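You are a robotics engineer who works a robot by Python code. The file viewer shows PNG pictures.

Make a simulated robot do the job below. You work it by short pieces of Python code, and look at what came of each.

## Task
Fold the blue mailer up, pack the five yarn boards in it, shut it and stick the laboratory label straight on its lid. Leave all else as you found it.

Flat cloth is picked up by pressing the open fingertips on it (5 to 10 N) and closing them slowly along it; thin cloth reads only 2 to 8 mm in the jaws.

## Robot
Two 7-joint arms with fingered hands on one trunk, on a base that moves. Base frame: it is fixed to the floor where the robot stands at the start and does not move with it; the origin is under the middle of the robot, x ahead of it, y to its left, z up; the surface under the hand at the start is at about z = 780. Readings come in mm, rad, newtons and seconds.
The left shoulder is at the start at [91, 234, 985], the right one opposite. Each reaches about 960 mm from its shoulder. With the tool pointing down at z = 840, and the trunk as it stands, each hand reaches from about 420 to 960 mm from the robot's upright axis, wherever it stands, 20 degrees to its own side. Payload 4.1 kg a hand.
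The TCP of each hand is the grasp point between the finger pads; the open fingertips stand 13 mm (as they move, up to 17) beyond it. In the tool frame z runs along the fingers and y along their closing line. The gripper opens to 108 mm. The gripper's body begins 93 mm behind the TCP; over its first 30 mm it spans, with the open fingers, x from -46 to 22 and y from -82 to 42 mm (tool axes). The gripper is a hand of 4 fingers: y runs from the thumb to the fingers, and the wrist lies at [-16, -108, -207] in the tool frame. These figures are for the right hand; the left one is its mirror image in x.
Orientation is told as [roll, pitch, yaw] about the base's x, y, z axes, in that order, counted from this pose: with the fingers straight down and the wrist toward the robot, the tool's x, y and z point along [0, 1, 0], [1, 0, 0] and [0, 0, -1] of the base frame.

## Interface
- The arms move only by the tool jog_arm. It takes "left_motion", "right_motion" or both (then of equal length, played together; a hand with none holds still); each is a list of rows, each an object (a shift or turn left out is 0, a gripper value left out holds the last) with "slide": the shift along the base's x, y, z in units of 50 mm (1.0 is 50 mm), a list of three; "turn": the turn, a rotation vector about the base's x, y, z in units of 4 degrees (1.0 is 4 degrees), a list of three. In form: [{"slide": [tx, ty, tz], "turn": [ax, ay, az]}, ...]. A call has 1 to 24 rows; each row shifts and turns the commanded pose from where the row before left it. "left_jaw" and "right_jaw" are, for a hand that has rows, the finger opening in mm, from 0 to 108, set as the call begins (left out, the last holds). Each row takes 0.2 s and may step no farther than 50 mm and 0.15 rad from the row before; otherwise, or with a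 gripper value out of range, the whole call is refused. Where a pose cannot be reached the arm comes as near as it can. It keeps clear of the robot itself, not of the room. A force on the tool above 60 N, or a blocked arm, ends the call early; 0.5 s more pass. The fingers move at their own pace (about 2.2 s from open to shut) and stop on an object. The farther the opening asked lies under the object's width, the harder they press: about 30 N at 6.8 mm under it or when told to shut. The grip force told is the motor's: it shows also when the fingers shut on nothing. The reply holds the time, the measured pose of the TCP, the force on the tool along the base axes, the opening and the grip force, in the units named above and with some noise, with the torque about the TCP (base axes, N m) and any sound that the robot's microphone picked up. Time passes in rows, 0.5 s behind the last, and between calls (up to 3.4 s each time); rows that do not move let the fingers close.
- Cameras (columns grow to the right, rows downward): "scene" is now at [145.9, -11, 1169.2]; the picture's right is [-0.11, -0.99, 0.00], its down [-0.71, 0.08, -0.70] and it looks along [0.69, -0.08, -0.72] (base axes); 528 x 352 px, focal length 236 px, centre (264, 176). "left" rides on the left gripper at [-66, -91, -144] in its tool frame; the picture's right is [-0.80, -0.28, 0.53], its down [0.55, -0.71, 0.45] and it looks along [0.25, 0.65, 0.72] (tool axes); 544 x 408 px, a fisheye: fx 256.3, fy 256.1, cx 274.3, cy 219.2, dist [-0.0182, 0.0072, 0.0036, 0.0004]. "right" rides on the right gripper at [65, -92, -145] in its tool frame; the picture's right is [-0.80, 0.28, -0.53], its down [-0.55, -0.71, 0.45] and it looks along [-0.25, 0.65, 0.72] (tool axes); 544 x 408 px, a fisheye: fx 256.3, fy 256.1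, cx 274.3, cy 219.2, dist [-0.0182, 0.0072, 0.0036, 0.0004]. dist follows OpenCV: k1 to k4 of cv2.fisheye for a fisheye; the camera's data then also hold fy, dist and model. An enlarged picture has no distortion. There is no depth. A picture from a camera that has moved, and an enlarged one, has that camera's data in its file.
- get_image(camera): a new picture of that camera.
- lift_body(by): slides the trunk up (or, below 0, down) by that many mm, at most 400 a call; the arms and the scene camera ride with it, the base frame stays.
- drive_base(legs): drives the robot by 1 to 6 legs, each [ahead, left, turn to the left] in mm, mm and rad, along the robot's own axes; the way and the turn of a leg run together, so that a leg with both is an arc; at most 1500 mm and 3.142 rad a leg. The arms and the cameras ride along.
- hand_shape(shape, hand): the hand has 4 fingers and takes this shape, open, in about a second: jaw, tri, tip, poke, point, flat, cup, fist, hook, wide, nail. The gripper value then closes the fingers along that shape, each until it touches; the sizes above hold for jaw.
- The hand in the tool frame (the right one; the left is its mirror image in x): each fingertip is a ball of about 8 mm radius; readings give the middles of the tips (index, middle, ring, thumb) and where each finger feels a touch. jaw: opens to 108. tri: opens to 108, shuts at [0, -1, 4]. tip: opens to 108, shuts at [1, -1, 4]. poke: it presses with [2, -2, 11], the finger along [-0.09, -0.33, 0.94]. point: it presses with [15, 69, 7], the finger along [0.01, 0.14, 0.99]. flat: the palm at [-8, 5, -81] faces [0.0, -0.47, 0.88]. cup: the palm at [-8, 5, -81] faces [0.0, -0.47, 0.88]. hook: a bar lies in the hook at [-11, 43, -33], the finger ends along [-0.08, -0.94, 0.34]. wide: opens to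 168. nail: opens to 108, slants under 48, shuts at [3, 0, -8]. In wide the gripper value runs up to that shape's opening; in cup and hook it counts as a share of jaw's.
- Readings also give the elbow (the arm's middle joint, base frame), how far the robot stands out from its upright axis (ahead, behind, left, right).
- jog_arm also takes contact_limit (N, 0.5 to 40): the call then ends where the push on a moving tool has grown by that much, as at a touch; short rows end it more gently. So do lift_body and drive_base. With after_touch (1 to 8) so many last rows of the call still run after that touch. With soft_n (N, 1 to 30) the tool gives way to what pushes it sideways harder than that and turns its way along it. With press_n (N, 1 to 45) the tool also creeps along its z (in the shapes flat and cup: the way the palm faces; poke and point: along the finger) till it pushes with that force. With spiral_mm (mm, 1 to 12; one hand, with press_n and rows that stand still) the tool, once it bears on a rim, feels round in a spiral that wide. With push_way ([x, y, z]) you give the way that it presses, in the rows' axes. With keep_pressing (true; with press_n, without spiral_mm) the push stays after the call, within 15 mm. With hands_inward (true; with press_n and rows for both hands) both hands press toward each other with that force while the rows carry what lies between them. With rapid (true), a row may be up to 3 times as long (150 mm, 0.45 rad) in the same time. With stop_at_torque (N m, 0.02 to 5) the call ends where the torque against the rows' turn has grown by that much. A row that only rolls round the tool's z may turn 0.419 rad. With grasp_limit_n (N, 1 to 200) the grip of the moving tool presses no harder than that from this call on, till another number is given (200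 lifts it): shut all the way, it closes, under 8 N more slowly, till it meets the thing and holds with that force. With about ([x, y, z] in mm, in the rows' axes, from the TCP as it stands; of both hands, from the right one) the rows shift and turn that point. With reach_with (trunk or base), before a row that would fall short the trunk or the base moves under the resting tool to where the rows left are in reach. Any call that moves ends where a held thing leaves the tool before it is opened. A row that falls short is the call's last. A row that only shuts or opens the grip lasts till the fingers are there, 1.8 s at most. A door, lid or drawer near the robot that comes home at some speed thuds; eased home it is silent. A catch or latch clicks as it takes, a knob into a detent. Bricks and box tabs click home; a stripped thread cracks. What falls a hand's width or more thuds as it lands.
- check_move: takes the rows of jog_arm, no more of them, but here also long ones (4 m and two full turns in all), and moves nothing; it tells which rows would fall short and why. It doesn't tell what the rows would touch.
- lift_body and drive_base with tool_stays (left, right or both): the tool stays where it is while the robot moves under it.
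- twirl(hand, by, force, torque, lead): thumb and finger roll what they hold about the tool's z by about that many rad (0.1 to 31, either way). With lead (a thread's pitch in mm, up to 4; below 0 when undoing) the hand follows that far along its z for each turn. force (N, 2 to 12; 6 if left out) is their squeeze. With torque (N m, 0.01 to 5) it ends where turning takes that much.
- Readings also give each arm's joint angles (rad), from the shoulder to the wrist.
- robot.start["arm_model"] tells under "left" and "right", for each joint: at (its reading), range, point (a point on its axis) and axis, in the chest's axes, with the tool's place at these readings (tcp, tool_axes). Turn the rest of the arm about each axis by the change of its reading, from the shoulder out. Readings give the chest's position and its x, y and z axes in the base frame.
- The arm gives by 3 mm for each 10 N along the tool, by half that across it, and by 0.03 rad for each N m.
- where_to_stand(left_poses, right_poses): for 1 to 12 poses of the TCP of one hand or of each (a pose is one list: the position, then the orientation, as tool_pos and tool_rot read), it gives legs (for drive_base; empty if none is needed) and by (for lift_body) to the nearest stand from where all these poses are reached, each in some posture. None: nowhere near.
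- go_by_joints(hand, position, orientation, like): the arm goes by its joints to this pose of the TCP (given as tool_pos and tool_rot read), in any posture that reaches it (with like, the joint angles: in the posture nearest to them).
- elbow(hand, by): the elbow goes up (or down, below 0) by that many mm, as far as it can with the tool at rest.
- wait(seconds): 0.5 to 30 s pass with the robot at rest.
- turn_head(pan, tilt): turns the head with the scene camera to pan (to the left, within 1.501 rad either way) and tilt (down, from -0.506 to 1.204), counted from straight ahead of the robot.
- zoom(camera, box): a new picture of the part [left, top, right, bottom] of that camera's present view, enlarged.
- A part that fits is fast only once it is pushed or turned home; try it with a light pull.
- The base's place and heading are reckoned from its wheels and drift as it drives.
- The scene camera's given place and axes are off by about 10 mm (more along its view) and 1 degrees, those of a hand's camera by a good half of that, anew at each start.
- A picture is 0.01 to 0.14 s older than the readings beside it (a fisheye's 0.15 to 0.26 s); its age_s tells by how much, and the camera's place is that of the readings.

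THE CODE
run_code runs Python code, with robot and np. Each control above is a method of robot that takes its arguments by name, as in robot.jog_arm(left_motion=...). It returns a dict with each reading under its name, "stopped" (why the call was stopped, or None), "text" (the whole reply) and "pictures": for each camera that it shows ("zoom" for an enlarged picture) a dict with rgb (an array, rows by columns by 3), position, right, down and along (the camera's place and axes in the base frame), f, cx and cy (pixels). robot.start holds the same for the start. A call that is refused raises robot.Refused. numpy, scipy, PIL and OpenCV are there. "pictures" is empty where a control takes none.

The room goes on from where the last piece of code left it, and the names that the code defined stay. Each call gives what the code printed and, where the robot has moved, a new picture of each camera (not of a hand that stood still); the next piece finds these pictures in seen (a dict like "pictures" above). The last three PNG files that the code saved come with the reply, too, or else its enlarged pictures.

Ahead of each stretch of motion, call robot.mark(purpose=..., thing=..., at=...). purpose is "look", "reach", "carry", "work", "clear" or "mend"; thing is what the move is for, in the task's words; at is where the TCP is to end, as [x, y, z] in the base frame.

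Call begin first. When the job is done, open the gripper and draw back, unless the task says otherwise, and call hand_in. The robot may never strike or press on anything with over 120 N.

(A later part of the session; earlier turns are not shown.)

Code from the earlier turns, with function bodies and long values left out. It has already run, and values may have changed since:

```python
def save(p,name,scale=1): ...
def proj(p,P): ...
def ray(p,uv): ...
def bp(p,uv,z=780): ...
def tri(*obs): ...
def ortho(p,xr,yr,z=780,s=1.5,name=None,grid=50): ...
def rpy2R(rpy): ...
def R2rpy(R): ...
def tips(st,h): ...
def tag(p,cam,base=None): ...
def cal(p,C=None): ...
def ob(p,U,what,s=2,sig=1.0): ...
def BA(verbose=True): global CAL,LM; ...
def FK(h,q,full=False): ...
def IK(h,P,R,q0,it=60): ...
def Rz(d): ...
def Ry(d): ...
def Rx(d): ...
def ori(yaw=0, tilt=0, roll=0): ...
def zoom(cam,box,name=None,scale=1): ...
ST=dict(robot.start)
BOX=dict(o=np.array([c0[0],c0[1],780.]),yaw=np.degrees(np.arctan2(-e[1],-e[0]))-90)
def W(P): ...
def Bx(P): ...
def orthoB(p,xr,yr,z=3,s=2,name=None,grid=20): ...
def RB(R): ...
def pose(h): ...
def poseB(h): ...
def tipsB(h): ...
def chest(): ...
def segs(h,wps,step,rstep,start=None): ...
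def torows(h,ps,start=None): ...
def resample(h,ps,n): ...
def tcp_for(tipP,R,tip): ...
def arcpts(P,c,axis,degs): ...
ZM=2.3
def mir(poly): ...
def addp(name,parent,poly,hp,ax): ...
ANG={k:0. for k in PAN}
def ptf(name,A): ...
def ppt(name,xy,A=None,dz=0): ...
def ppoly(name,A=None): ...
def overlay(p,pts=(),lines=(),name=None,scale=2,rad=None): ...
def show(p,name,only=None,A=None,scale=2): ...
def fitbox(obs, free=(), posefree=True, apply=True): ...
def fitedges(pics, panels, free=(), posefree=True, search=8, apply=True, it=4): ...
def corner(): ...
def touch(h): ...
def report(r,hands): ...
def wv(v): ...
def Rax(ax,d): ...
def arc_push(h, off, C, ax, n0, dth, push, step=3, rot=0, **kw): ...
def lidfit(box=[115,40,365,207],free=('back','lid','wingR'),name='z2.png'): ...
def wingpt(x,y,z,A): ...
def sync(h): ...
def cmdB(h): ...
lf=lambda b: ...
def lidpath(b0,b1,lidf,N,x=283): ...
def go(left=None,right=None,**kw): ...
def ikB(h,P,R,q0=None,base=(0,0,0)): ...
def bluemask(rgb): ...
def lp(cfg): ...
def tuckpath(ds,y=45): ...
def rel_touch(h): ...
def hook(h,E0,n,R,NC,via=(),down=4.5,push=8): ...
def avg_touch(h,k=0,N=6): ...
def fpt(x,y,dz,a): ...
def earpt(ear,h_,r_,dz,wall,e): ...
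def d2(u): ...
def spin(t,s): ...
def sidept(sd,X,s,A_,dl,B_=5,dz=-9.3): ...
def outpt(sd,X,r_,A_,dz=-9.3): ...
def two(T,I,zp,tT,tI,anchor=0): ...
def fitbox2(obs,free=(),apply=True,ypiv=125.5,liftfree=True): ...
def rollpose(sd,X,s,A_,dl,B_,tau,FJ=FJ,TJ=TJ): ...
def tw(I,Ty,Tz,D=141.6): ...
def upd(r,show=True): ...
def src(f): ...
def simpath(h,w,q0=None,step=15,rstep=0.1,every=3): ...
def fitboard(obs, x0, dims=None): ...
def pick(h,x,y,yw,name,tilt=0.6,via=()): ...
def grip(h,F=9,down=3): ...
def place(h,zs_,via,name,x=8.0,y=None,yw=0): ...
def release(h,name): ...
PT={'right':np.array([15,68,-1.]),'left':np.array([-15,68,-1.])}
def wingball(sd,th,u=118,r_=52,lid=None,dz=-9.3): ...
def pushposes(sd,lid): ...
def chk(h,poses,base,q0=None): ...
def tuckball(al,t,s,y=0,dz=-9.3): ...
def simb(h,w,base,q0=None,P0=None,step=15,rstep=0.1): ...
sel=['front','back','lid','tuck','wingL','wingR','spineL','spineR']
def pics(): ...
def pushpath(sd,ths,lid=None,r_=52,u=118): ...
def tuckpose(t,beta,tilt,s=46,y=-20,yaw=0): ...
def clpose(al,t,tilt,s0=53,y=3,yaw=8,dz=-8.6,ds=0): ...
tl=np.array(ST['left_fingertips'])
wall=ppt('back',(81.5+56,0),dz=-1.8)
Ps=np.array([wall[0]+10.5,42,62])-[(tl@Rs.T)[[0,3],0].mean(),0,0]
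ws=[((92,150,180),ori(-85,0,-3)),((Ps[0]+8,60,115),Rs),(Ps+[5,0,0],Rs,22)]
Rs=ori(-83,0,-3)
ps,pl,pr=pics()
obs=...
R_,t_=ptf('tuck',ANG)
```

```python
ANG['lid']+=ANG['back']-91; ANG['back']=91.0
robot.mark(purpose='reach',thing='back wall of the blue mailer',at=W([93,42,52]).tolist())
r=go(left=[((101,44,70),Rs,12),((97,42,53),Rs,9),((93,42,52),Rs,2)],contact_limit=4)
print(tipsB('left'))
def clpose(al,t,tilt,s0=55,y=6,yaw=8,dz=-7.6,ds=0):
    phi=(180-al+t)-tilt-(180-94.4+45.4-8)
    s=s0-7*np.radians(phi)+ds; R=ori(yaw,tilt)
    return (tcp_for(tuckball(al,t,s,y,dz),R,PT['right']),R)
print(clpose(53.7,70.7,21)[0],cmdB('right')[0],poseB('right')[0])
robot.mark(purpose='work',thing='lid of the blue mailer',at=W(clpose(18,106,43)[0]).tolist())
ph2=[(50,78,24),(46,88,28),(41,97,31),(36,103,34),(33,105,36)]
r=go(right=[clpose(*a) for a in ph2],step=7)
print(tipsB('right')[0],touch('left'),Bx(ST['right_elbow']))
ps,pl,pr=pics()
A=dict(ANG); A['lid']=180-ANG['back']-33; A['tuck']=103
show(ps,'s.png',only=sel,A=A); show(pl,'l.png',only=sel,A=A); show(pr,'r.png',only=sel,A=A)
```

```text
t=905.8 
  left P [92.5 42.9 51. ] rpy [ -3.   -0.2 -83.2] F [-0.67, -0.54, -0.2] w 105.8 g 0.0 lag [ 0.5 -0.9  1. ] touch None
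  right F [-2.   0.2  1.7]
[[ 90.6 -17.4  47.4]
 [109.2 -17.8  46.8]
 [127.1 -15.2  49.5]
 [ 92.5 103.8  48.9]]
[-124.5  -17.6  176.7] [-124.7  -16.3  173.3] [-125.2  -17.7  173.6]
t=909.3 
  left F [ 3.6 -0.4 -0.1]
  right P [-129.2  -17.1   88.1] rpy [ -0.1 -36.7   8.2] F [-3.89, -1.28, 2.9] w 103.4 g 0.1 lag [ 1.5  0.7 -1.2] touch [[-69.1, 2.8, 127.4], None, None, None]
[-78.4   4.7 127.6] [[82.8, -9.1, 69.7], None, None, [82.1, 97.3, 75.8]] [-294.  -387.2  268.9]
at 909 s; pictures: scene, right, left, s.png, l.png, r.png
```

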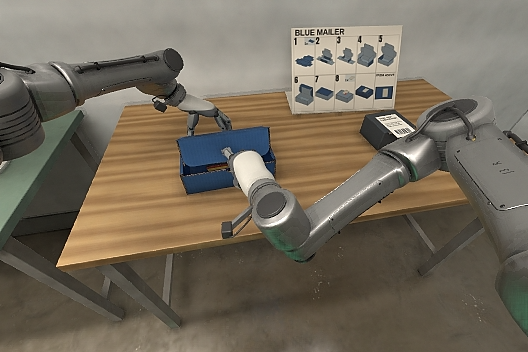

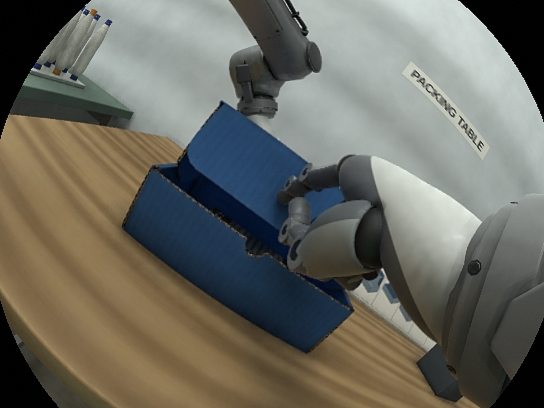

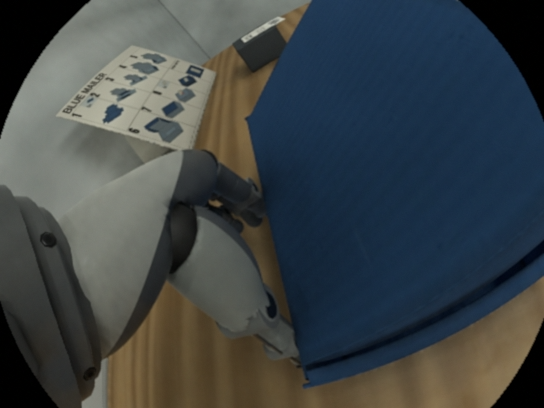

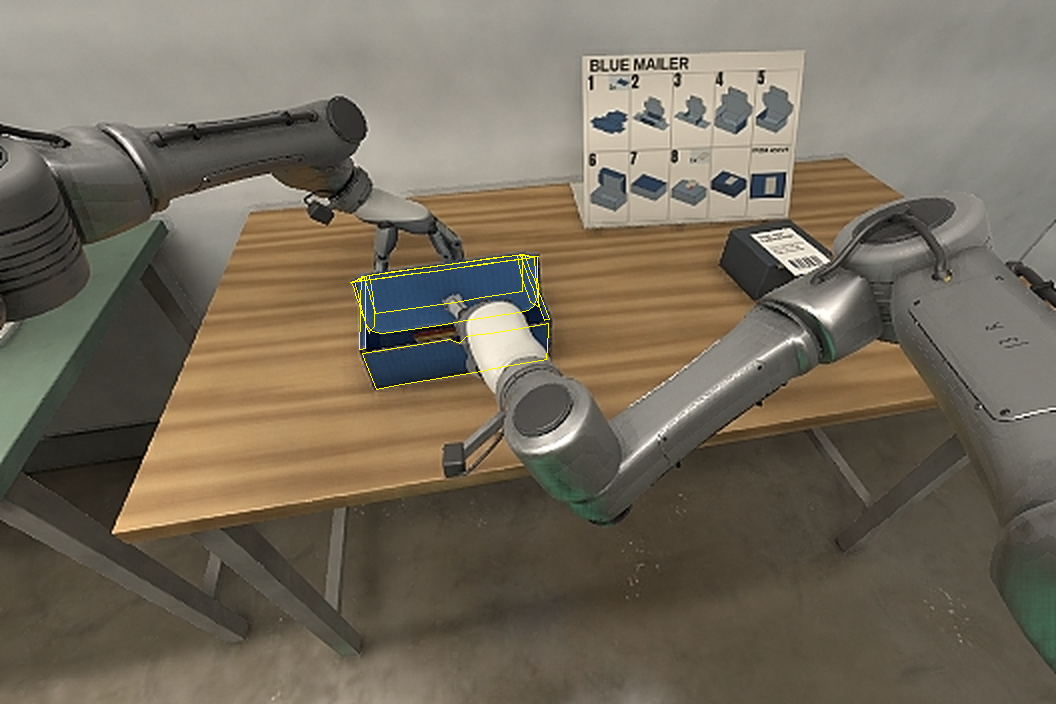

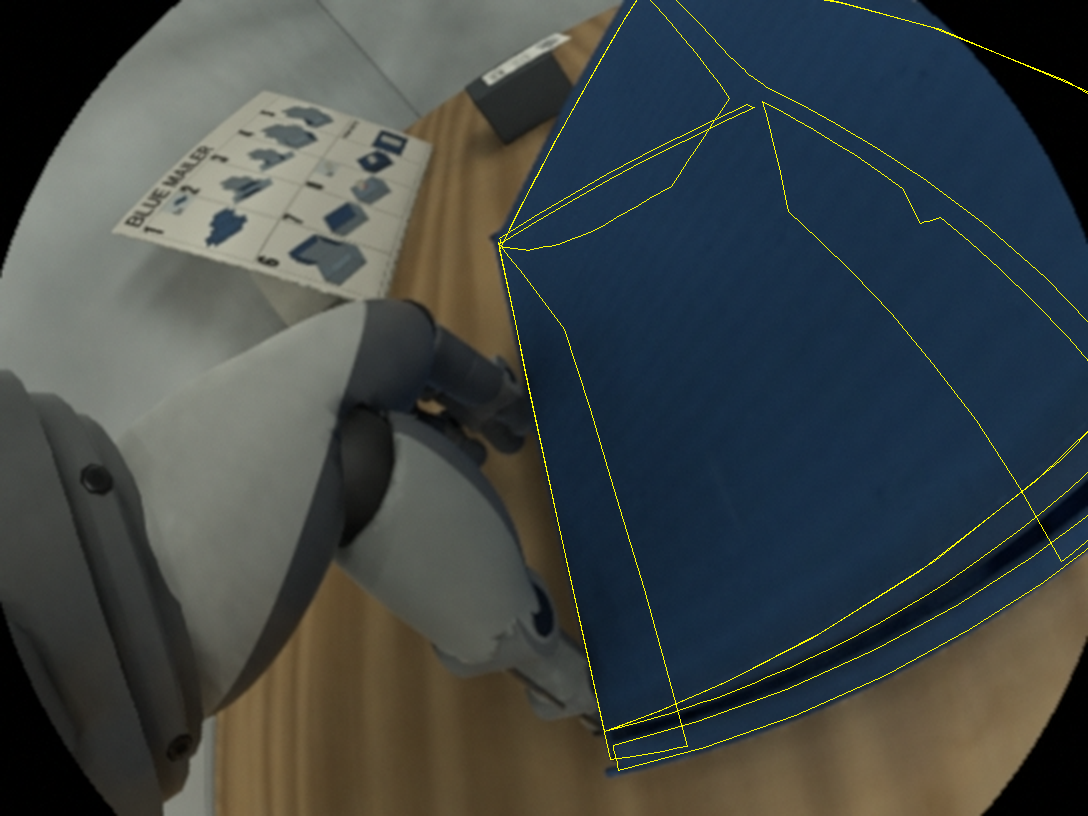

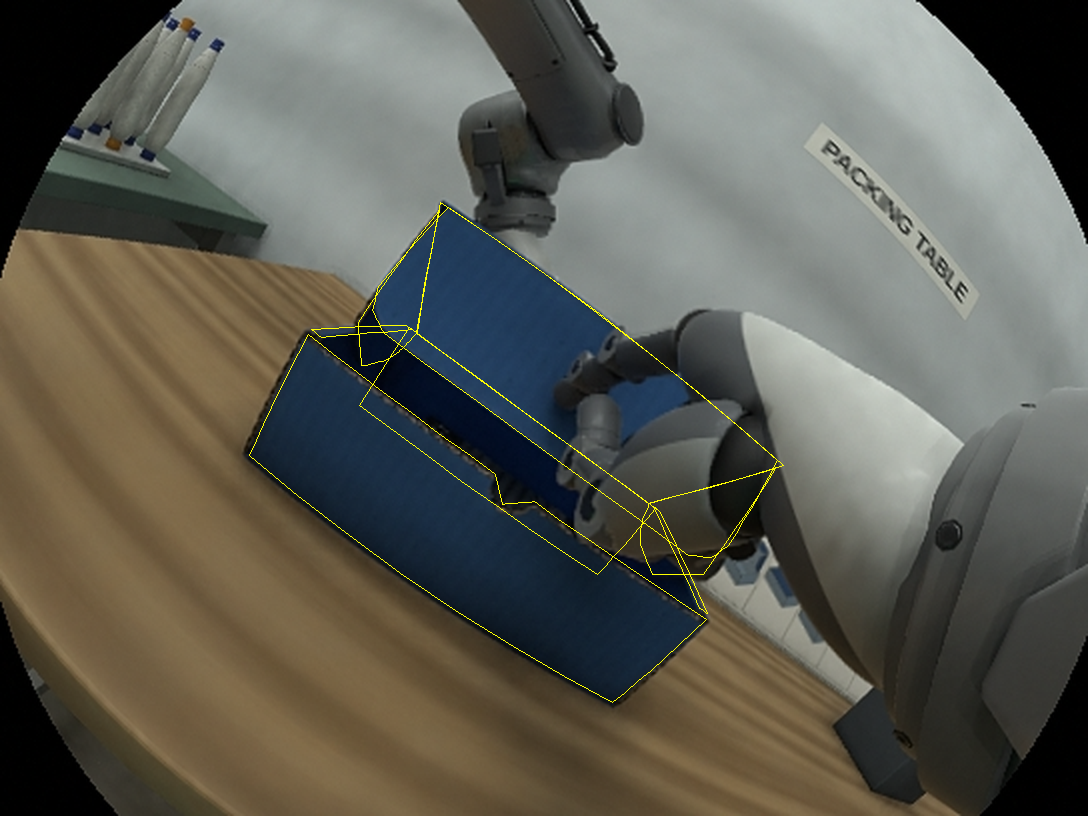

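```python
ph3=[(29,106,38),(25,106,40),(22,105,41),(19,103,42)]
r=go(right=[clpose(*a) for a in ph3],step=5,contact_limit=5)
print(tipsB('right')[0],touch('left'),Bx(ST['right_elbow']))
ps,pl,pr=pics()
A=dict(ANG); A['lid']=180-ANG['back']-19; A['tuck']=101
show(ps,'s.png',only=sel,A=A); save(pr,'r0.png',2); show(pr,'r.png',only=sel,A=A)
```

```text
t=911.8 
  left F [ 2.2 -0.2  0.4]
  right P [-133.   -16.4   43.8] rpy [  0.2 -42.3   7.7] F [-2.44, -0.28, 1.5] w 103.4 g 0.0 lag [ 1.4  0.6 -0.2] touch [[-76.5, 2.7, 89.1], None, None, None]
[-85.9   4.2  89.6] [[83.1, -11.0, 71.2], None, None, [82.8, 98.9, 75.9]] [-302.  -379.8  226.6]
at 912 s; pictures: scene, right, s.png, r0.png, r.png
```

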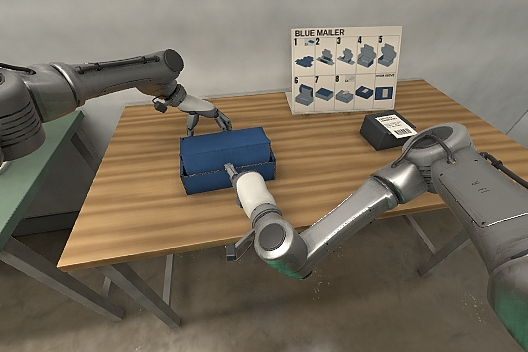

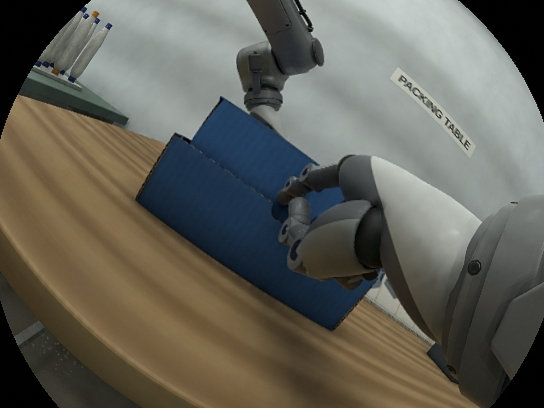

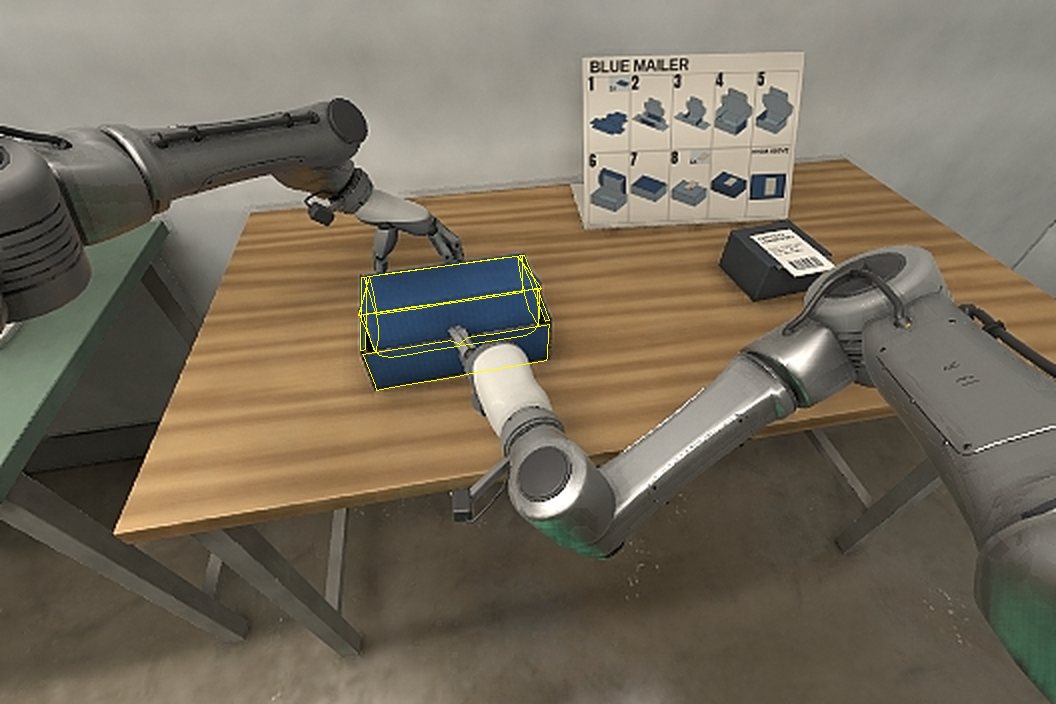

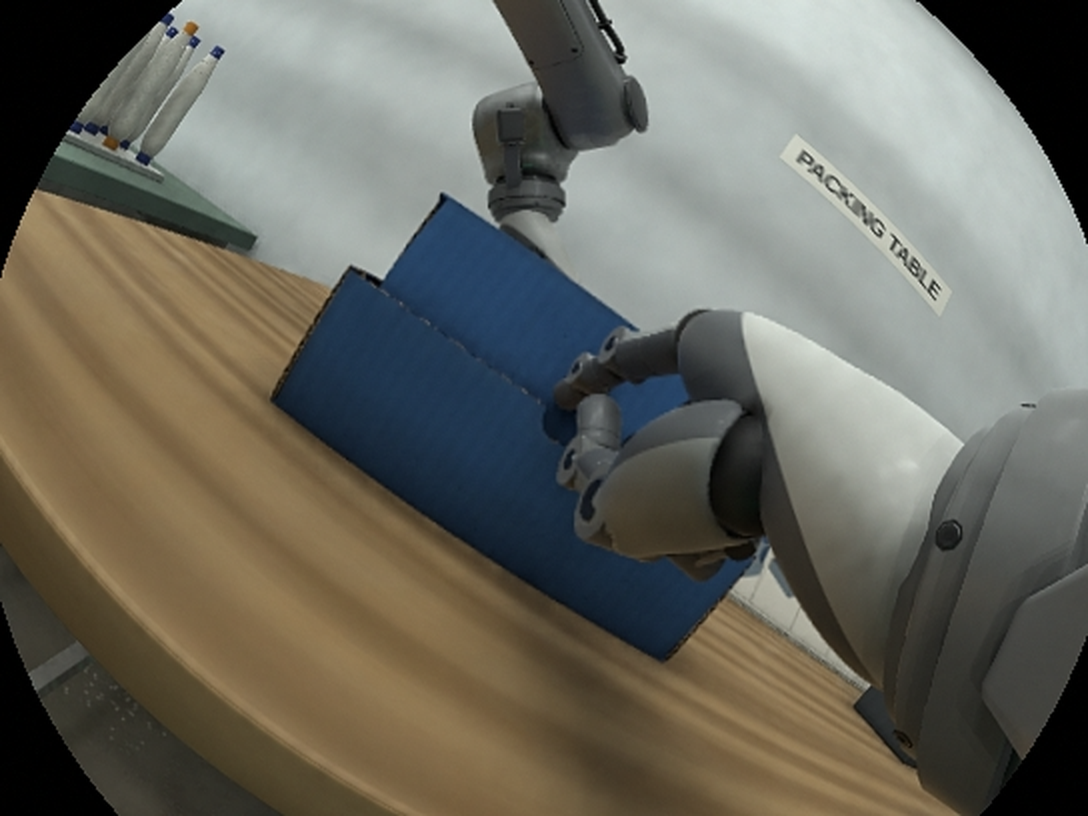

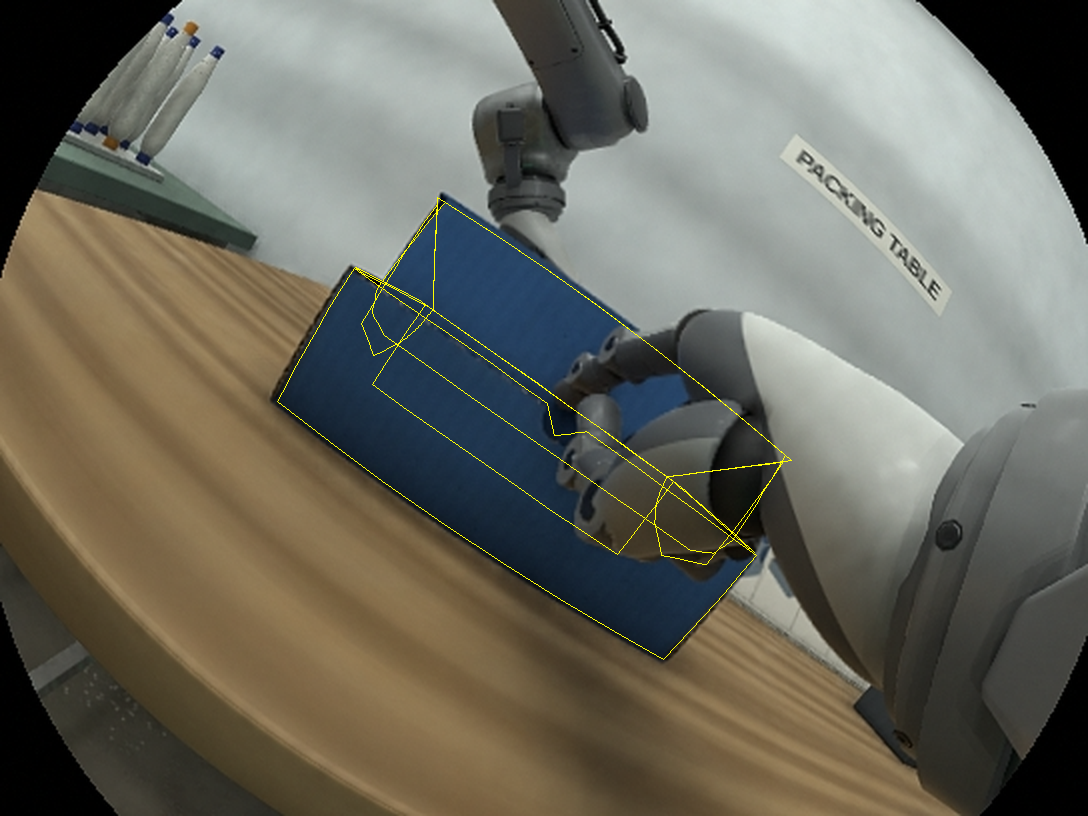

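```python
def ball(P,tilt,yaw=8,step=None):
    R=ori(yaw,tilt); w=(tcp_for(P,R,PT['right']),R)
    return w if step is None else w+(step,)
def lidball(al,u=138,y=4,dz=-9.6):
    A=dict(ANG); A['lid']=180-ANG['back']-al
    return ppt('lid',(158+u,y),A,dz=dz)
print(lidball(19),lidball(0))
robot.mark(purpose='work',thing='lid of the blue mailer',at=W(ball(lidball(0),20)[0]).tolist())
r=go(right=[ball((-93,4,91),42,step=4),ball((-99,4,105),39,step=15),ball((-92,4,140),30,step=25),ball((-72,4,152),24,step=25),ball(lidball(23),21,step=15)],quiet=True)
ps,pl,pr=pics(); A=dict(ANG); A['lid']=180-ANG['back']-19; A['tuck']=98
show(pr,'r0.png',only=sel,A=A)
r=go(right=[ball(lidball(a),20,step=6) for a in (19,14,9,4,0.5)],contact_limit=12)
print(tipsB('right')[0],touch('left'))
ps,pl,pr=pics()
A=dict(ANG); A['lid']=180-ANG['back']-1; A['tuck']=88
show(ps,'s.png',only=['lid','front'],A=A); show(pr,'r.png',only=['lid','front'],A=A)
```

```text
[-47.2   4.  132.8] [-57.8   4.   88.4]
t=919.2 
  left F [ 0.4 -0.3  0. ]
  right P [-121.   -20.3   65.8] rpy [ -0.1 -20.1   8. ] F [-0.34, 1.04, 0.3] w 0.0 g 0.0 lag [1.4 0.7 1. ] touch None
[-59.2   2.7  88.9] [[82.1, -11.1, 71.7], None, None, [81.0, 95.3, 77.9]]
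at 919 s; pictures: scene, right, left, r0.png, s.png, r.png
```

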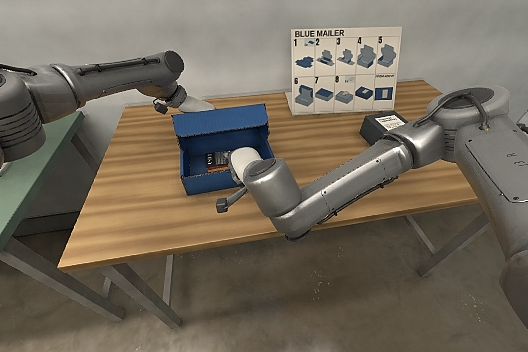

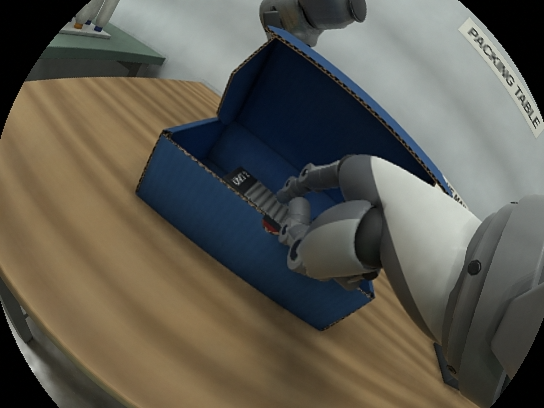

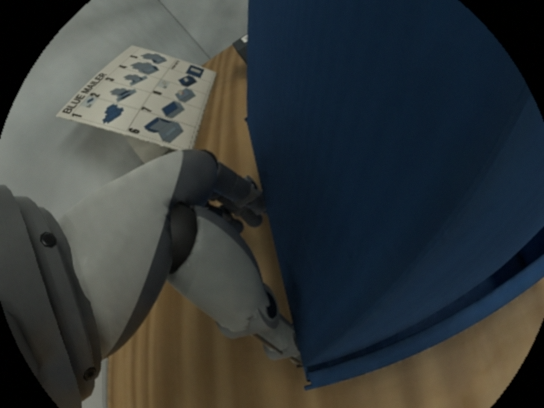

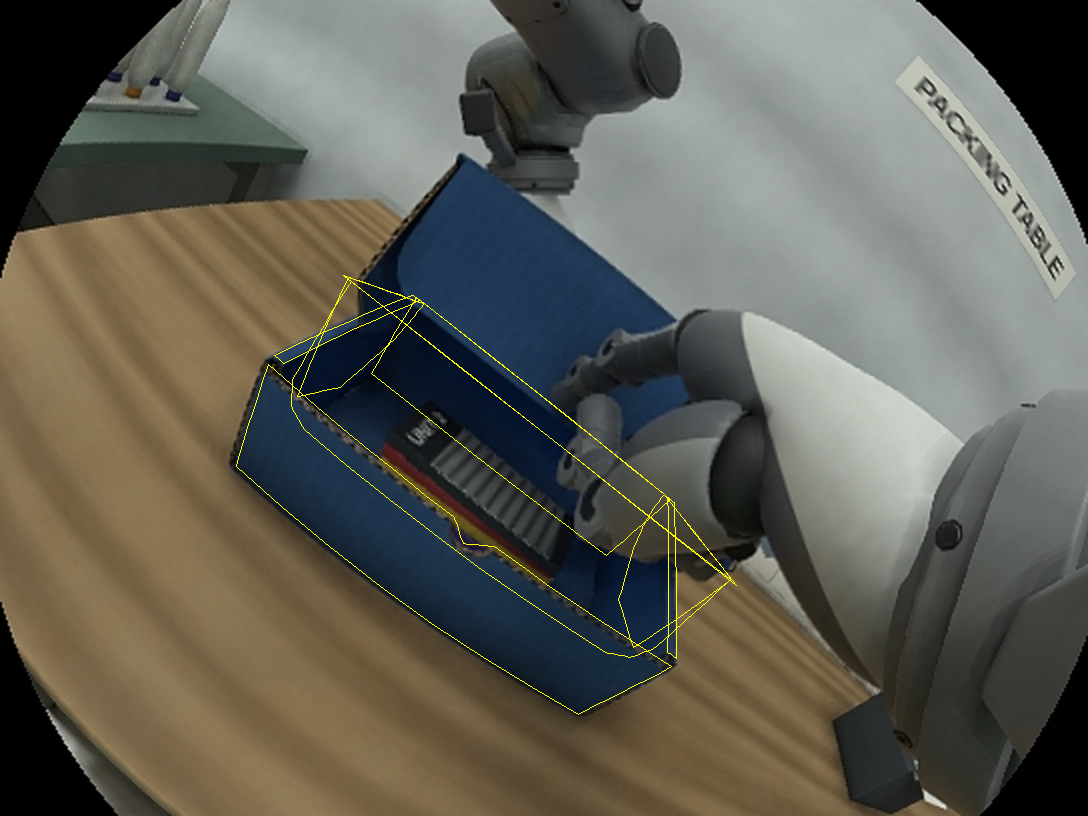

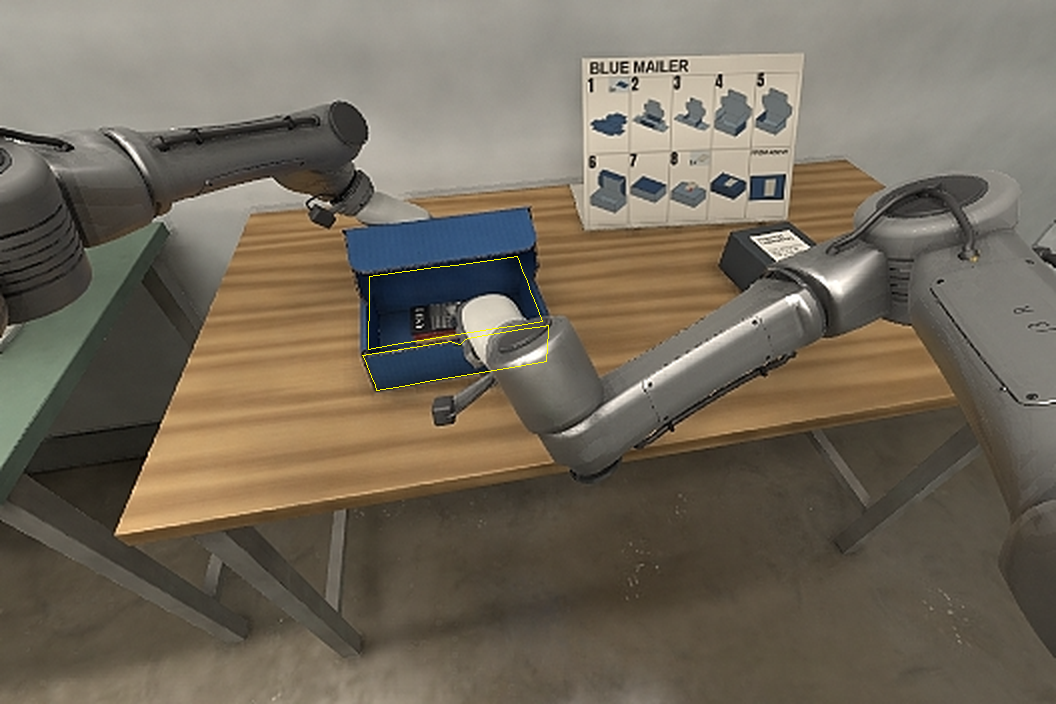

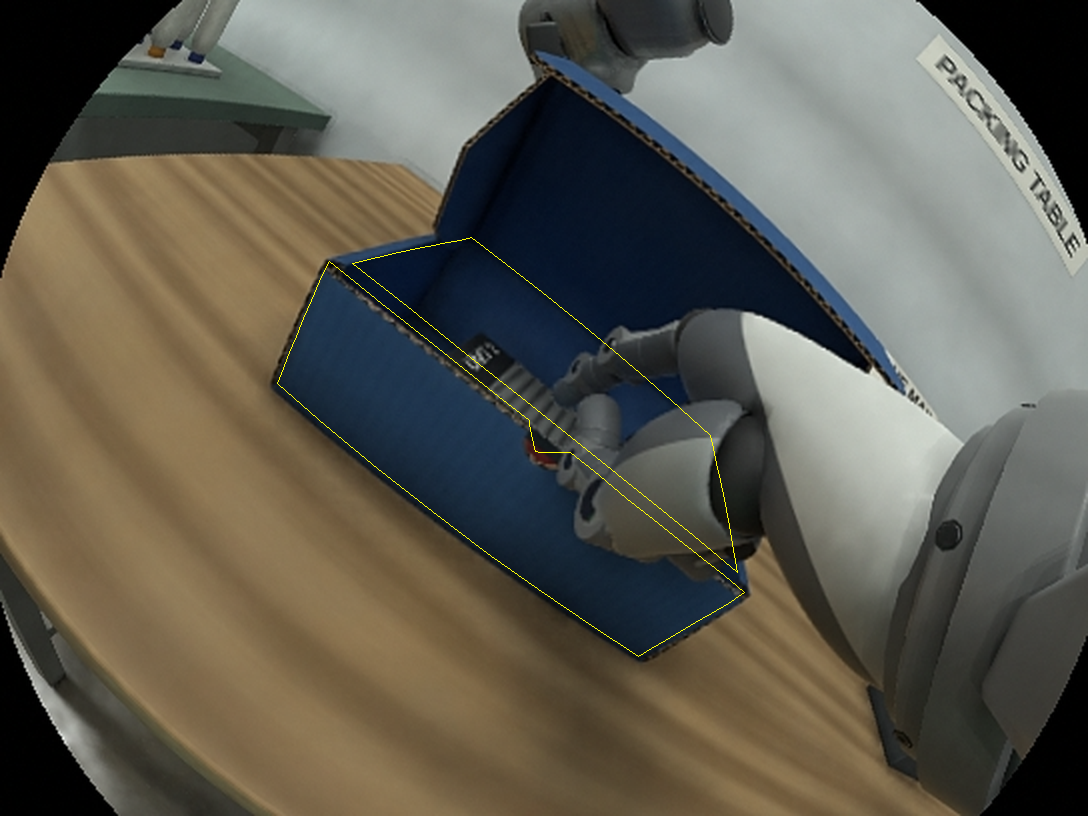

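```python
ANG['lid']=180-ANG['back']-56; ANG['tuck']=68
obs=[(pr,(274,384),'front',(-81.5,122.3)),(pr,(641,659),'front',(-81.5,-122.3)),(pr,(327,262),'front',(-158.3,122.3)),(pr,(747,594),'front',(-158.3,-122.3)),(pr,(463,147),'wingL',(287.5,182)),(pr,(436,228),'wingL',(228.5,182)),(pr,(536,58),'tuck',(383,104)),
(ps,(376,391),'front',(-81.5,122.3)),(ps,(363,356),'front',(-158.3,122.3)),(ps,(344,231),'lid',(317.8,114.5)),(ps,(529,208),'lid',(317.8,-114.5)),(ps,(355,270),'tuck',(383,104)),(ps,(533,246),'tuck',(383,-104))]
B0=dict(BOX); A0=dict(ANG)
fitbox2(obs,free=['lid','tuck','front'],liftfree=False,apply=True)
print('alpha',180-ANG['back']-ANG['lid'],ppt('lid',(317.8,0)),ppt('tuck',(388.5,0)),tipsB('right'),tipsB('left'))
show(ps,'s.png',only=sel); show(pl,'l.png',only=sel); show(pr,'r.png',only=sel)
```

```text
shift [-0.71, -0.5, 0.26] lift -0.00 {'lid': 33.3, 'tuck': 67.9, 'front': 85.8} res [1.9, 1.4, 0.8, 0.5, 1.9, 0.9, 3.6, 0.8, 0.3, 1.0, 1.0, 1.2, 1.1]
alpha 55.71434321243626 [ -9.9   0.  210.8] [-79.    0.  195.9] [[ -58.5    3.5   88.9]
 [-148.   -34.4  119.1]
 [-149.   -50.7  125.9]
 [-100.8   -5.5  106.1]] [[ 92.4 -19.4  48. ]
 [109.7 -18.5  46.5]
 [127.6 -16.1  49.3]
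 [ 93.  103.6  48.6]]
at 919 s; pictures: s.png, l.png, r.png
```

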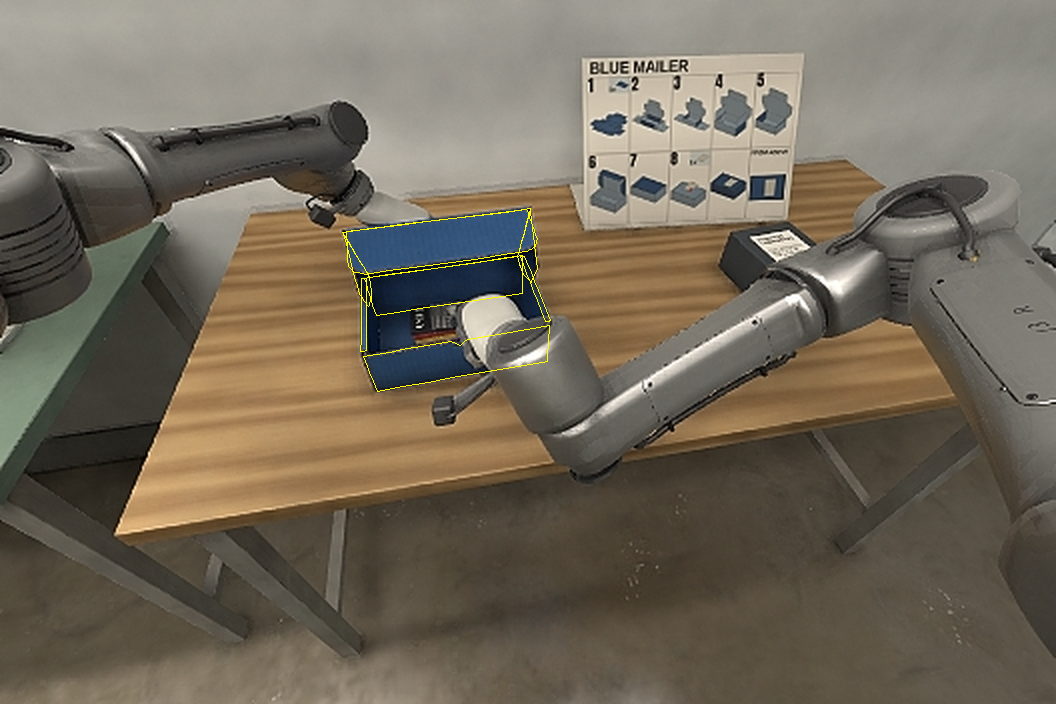

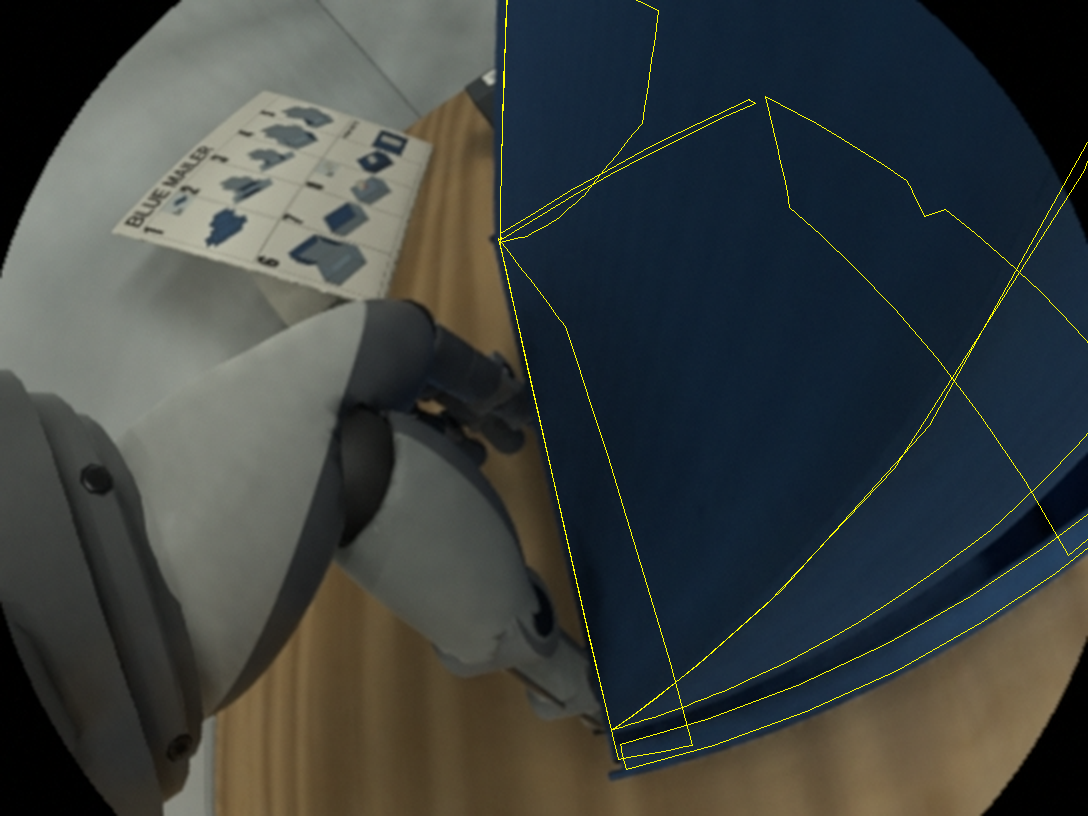

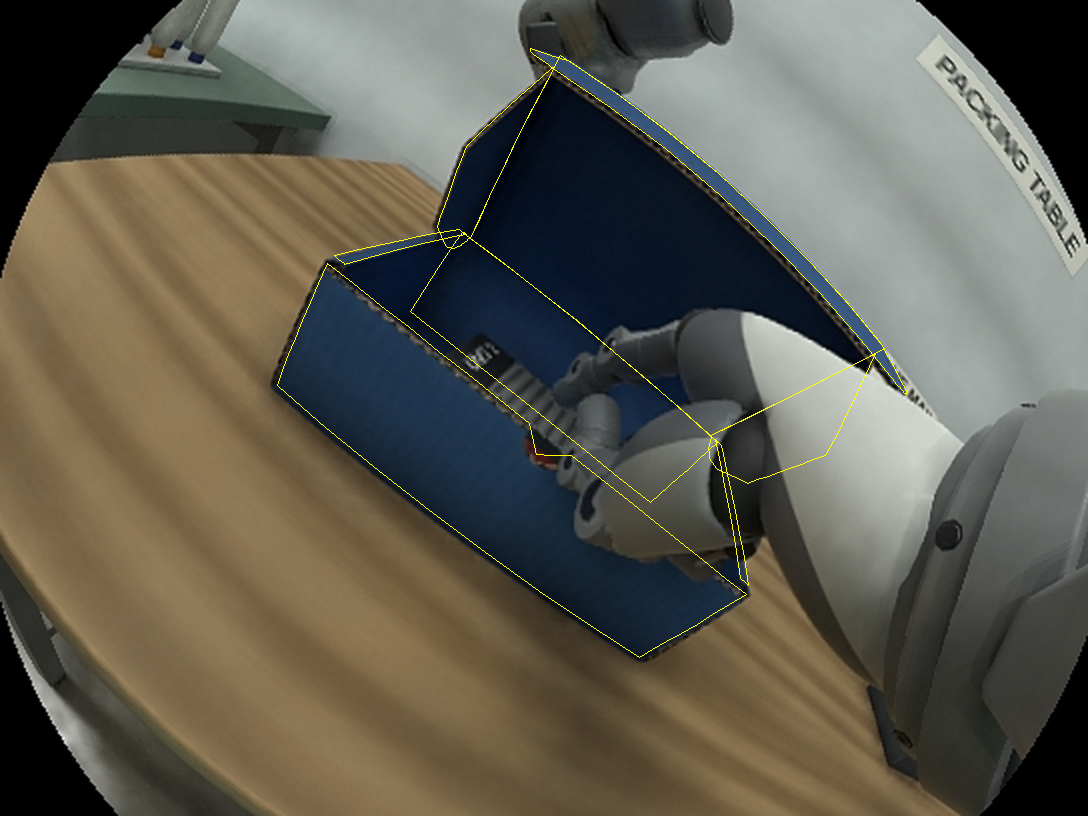

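```python
sync('right')
wr=[((-127,-20,82),ori(8,15),16),((-163,-18,112),ori(6,4)),((-170,-12,210),ori(4,-2)),((-125,-4,262),ori(2,-6))]
q=simpath('right',wr); go(right=wr,check=True)
robot.mark(purpose='mend',thing='lid of the blue mailer',at=W(wr[-1][0]).tolist())
r=go(right=wr)
upd(robot.hand_shape(shape='tri',hand='right'),False)
print(ST['right_fingertips'],touch('left'))
ps,pl,pr=pics()
show(ps,'s.png',only=sel); show(pr,'r.png',only=sel)
```

```text
[-127.  -20.   82.] [1.19, 0.74, -1.45, 2.31, 0.3, -1.51, 1.65] dmax 0.19 err 0/0 margin 0.21(j4) elbow [-305. -397.  246.] wrist [-281.  -58.  254.]
[-163.  -18.  112.] [1.46, 0.79, -1.52, 2.39, 0.69, -1.48, 1.8] dmax 0.10 err 0/0 margin 0.12(j4) elbow [-288. -387.  346.] wrist [-283.  -47.  311.]
[-170.  -12.  210.] [1.82, 0.87, -1.51, 2.36, 1.16, -1.36, 1.8] dmax 0.07 err 0/0 margin 0.15(j4) elbow [-308. -372.  476.] wrist [-270.  -35.  421.]
[-125.   -4.  262.] [1.93, 0.84, -1.48, 2.13, 1.4, -1.32, 1.62] dmax 0.05 err 0/0 margin 0.38(j4) elbow [-313. -350.  512.] wrist [-210.  -23.  479.]
9 rows: every row is in reach
right fingertips at the last pose, as now bent (base frame): [[567.0, 237.0, 1036.0], [492.0, 231.0, 1104.0], [488.0, 216.0, 1112.0], [536.0, 241.0, 1069.0]]
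t=921.5 
  left F [-0.1  0.4  1. ]
  right P [-123.6   -3.6  263.8] rpy [0.4 5.9 2.2] F [-0.28, 0.86, 0.1] w 0.0 g 0.1 lag [-1.4 -0.4 -1.8] touch None
[[10.0, 61.4, 4.7], [-8.8, 58.8, 5.0], [-27.4, -8.9, -60.3], [-6.7, -57.5, 2.8]] None
at 922 s; pictures: scene, right, s.png, r.png
```

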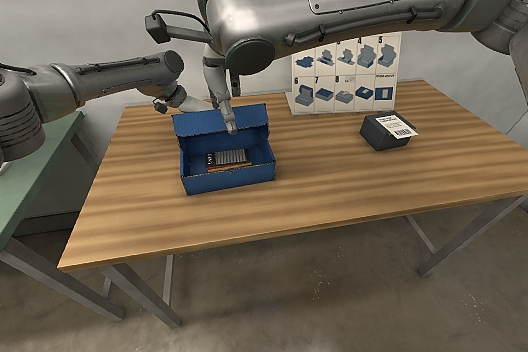

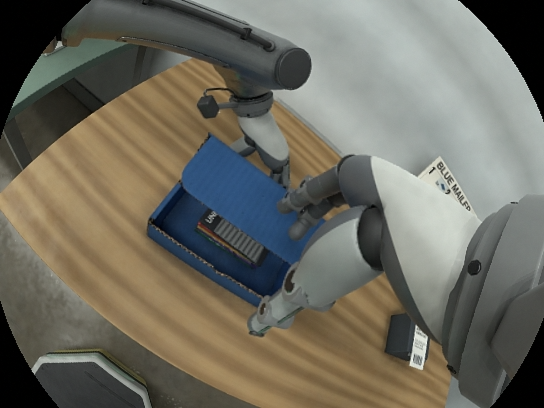

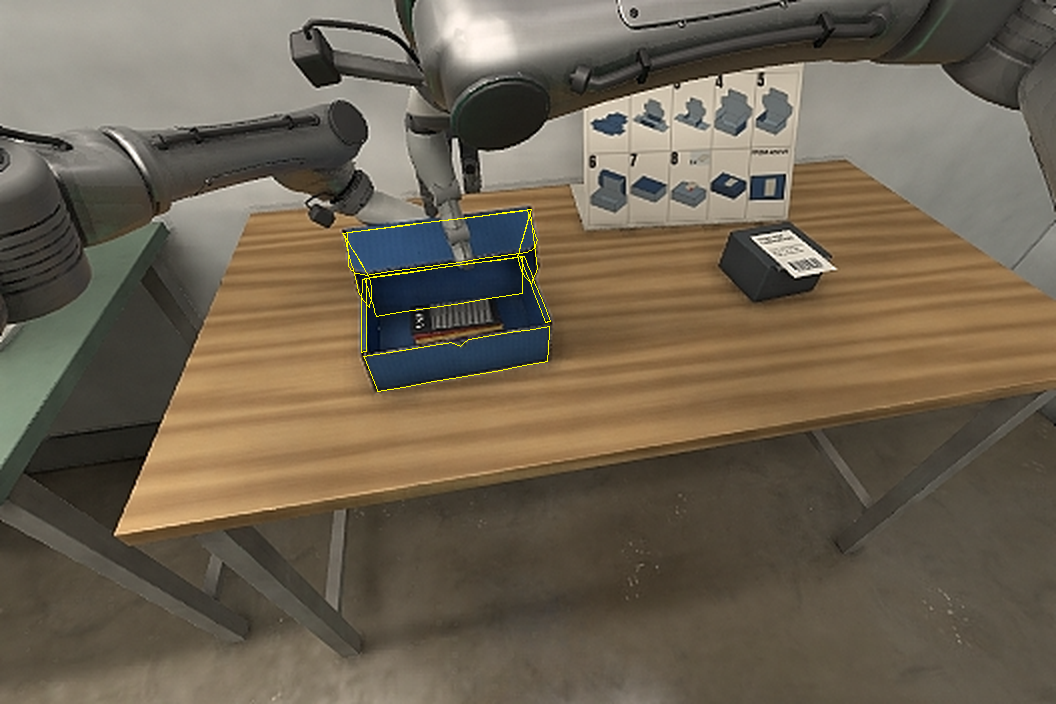

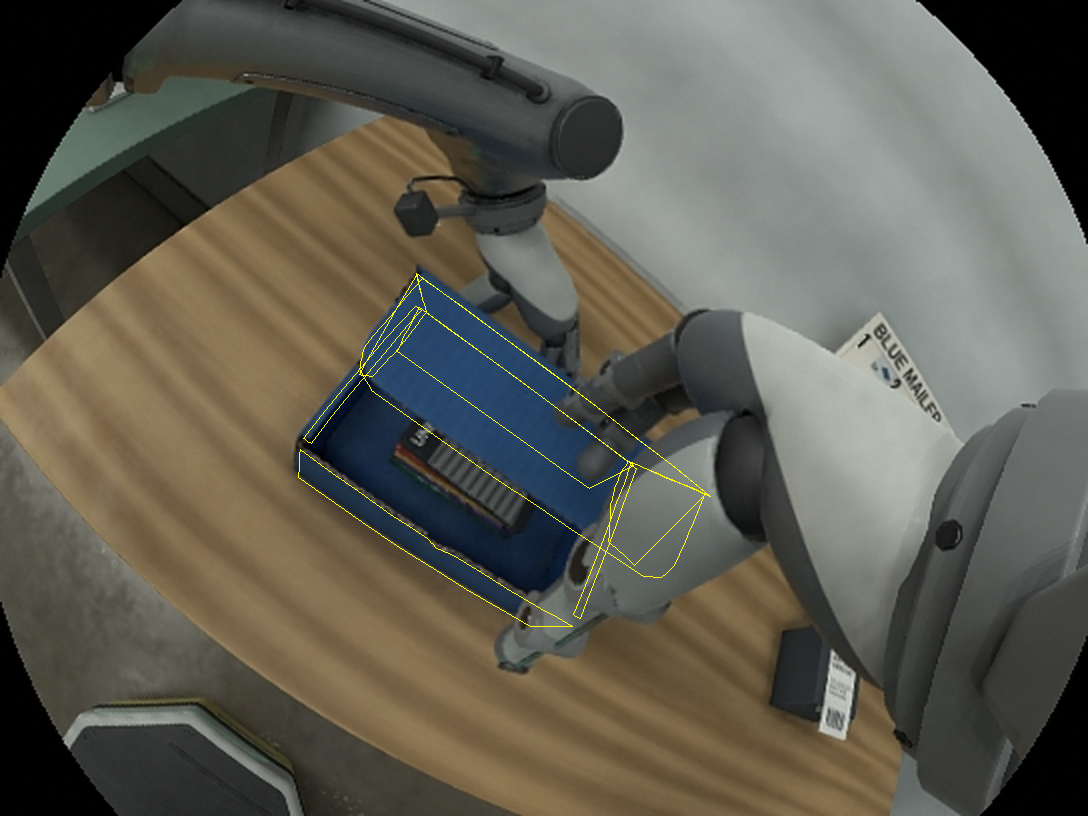

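```python
FT=np.array([-0.5,27.3,4.1]); TT=np.array([-2.5,-27,3.5])
def two_pose(al,tilt,a=22,y=2,rf=8.0):
    R=ori(0,tilt); return (tcp_for(lidball(al,u=159.8-a,y=y,dz=-rf),R,FT),R)
def tuck_from(al,P,R,rt=9.6):
    th=P+R@TT; A=dict(ANG); A['lid']=180-ANG['back']-al
    from scipy.optimize import brentq
    def f(t):
        A['tuck']=t; R_,t_=ptf('tuck',A); return (R_.T@(th-t_))[2]-ZM+rt
    t=brentq(f,20,150); f(t); R_,t_=ptf('tuck',A)
    return round(t,1),round((R_.T@(th-t_))[0]-317.8,1),th.round(1),ppt('tuck',(388.5,0),A).round(1)
seq=[(55.7,-10),(49,-4),(43,10),(38,24),(33,34),(28,40),(24,44),(20,47)]
for al,tl_ in seq: print(al,tl_,two_pose(al,tl_)[0].round(),tuck_from(al,*two_pose(al,tl_)))
P0,R0w=two_pose(*seq[0])
wa=[((-50,2,250),ori(0,-9)),(P0+[4,0,12],R0w,20)]
q=simpath('right',wa+[two_pose(*a) for a in seq]); go(right=wa+[two_pose(*a) for a in seq],check=True)
r=go(right=wa,right_jaw=37)
print(ST['right_fingertips'])
```

```text
55.7 -10 [-17.   2. 206.] (77.9, np.float64(33.2), array([-44.3,   0. , 207.2]), array([-75.4,   0. , 184.1]))
49 -4 [-31.   2. 194.] (76.9, np.float64(33.0), array([-58.3,   0. , 192.4]), array([-87.1,   0. , 166.3]))
43 10 [-43.   2. 178.] (87.5, np.float64(35.5), array([-68.7,   0. , 169.8]), array([-87.2,   0. , 138.2]))
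38 24 [-50.   2. 163.] (98.1, np.float64(38.7), array([-73.3,  -0. , 148.4]), array([-81. ,   0. , 115.9]))
33 34 [-56.   2. 149.] (103.6, np.float64(40.6), array([-76.4,   0. , 130.7]), array([-77.3,   0. ,  99.1]))
28 40 [-61.   2. 136.] (104.7, np.float64(41.0), array([-79.7,   0. , 116.1]), array([-77.2,   0. ,  85. ]))
24 44 [-65.   2. 126.] (104.7, np.float64(41.0), array([-81.9,   0. , 104.9]), array([-77.3,   0. ,  74. ]))
20 47 [-68.   2. 116.] (103.6, np.float64(40.6), array([-84.1,   0. ,  94.1]), array([-77.9,   0. ,  63.2]))
[-50.   2. 250.] [1.87, 0.72, -1.48, 1.83, 1.44, -1.31, 1.44] dmax 0.12 err 0/0 margin 0.68(j4) elbow [-287. -317.  487.] wrist [-125.  -14.  471.]
[-13.   2. 218.] [1.8, 0.65, -1.48, 1.69, 1.4, -1.29, 1.36] dmax 0.04 err 0/0 margin 0.72(j6) elbow [-270. -303.  454.] wrist [-84. -14. 441.]
[-17.   2. 206.] [1.78, 0.65, -1.48, 1.72, 1.37, -1.29, 1.39] dmax 0.03 err 0/0 margin 0.72(j6) elbow [-268. -306.  447.] wrist [-88. -14. 429.]
[-31.   2. 194.] [1.74, 0.69, -1.5, 1.87, 1.2, -1.29, 1.53] dmax 0.09 err 0/0 margin 0.65(j4) elbow [-271. -323.  437.] wrist [-125.  -14.  408.]
[-43.   2. 178.] [1.62, 0.71, -1.51, 2.05, 0.79, -1.38, 1.73] dmax 0.14 err 0/0 margin 0.46(j4) elbow [-271. -344.  395.] wrist [-185.  -14.  363.]
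[-50.   2. 163.] [1.43, 0.67, -1.48, 2.14, 0.37, -1.54, 1.78] dmax 0.15 err 0/0 margin 0.38(j4) elbow [-270. -352.  321.] wrist [-233.  -14.  308.]
[-56.   2. 149.] [1.17, 0.58, -1.36, 2.13, -0.01, -1.63, 1.62] dmax 0.20 err 0/0 margin 0.37(j6) elbow [-287. -348.  217.] wrist [-261.  -14.  260.]
[-61.   2. 136.] [0.82, 0.4, -1.1, 2.07, -0.36, -1.55, 1.27] dmax 0.19 err 0/0 margin 0.45(j4) elbow [-345. -312.   87.] wrist [-277.  -14.  225.]
[-65.   2. 126.] [0.66, 0.3, -1.0, 2.03, -0.55, -1.42, 1.13] dmax 0.18 err 0/0 margin 0.49(j4) elbow [-389. -285.   33.] wrist [-287.  -14.  200.]
[-68.   2. 116.] [0.55, 0.24, -0.95, 2.0, -0.67, -1.3, 1.08] dmax 0.12 err 0/0 margin 0.52(j4) elbow [-423. -267.    4.] wrist [-293.  -14.  178.]
16 rows: every row is in reach
right fingertips at the last pose, as now bent (base frame): [[599.0, 225.0, 939.0], [593.0, 207.0, 937.0], [499.0, 219.0, 932.0], [516.0, 235.0, 853.0]]
t=924.1 
  left F [ 0.4  0.5 -0.4]
  right P [-11.2   3.6 220.2] rpy [ 0.   9.9 -0.2] F [0.47, -0.16, 0.2] w 38.8 g 4.9 lag [-1.9 -1.1 -2.3] touch None
[[9.1, 25.5, 4.4], [-8.1, 25.9, 4.2], [-26.8, -8.5, -60.9], [-2.1, -25.4, 2.4]]
at 924 s; pictures: scene, right
```

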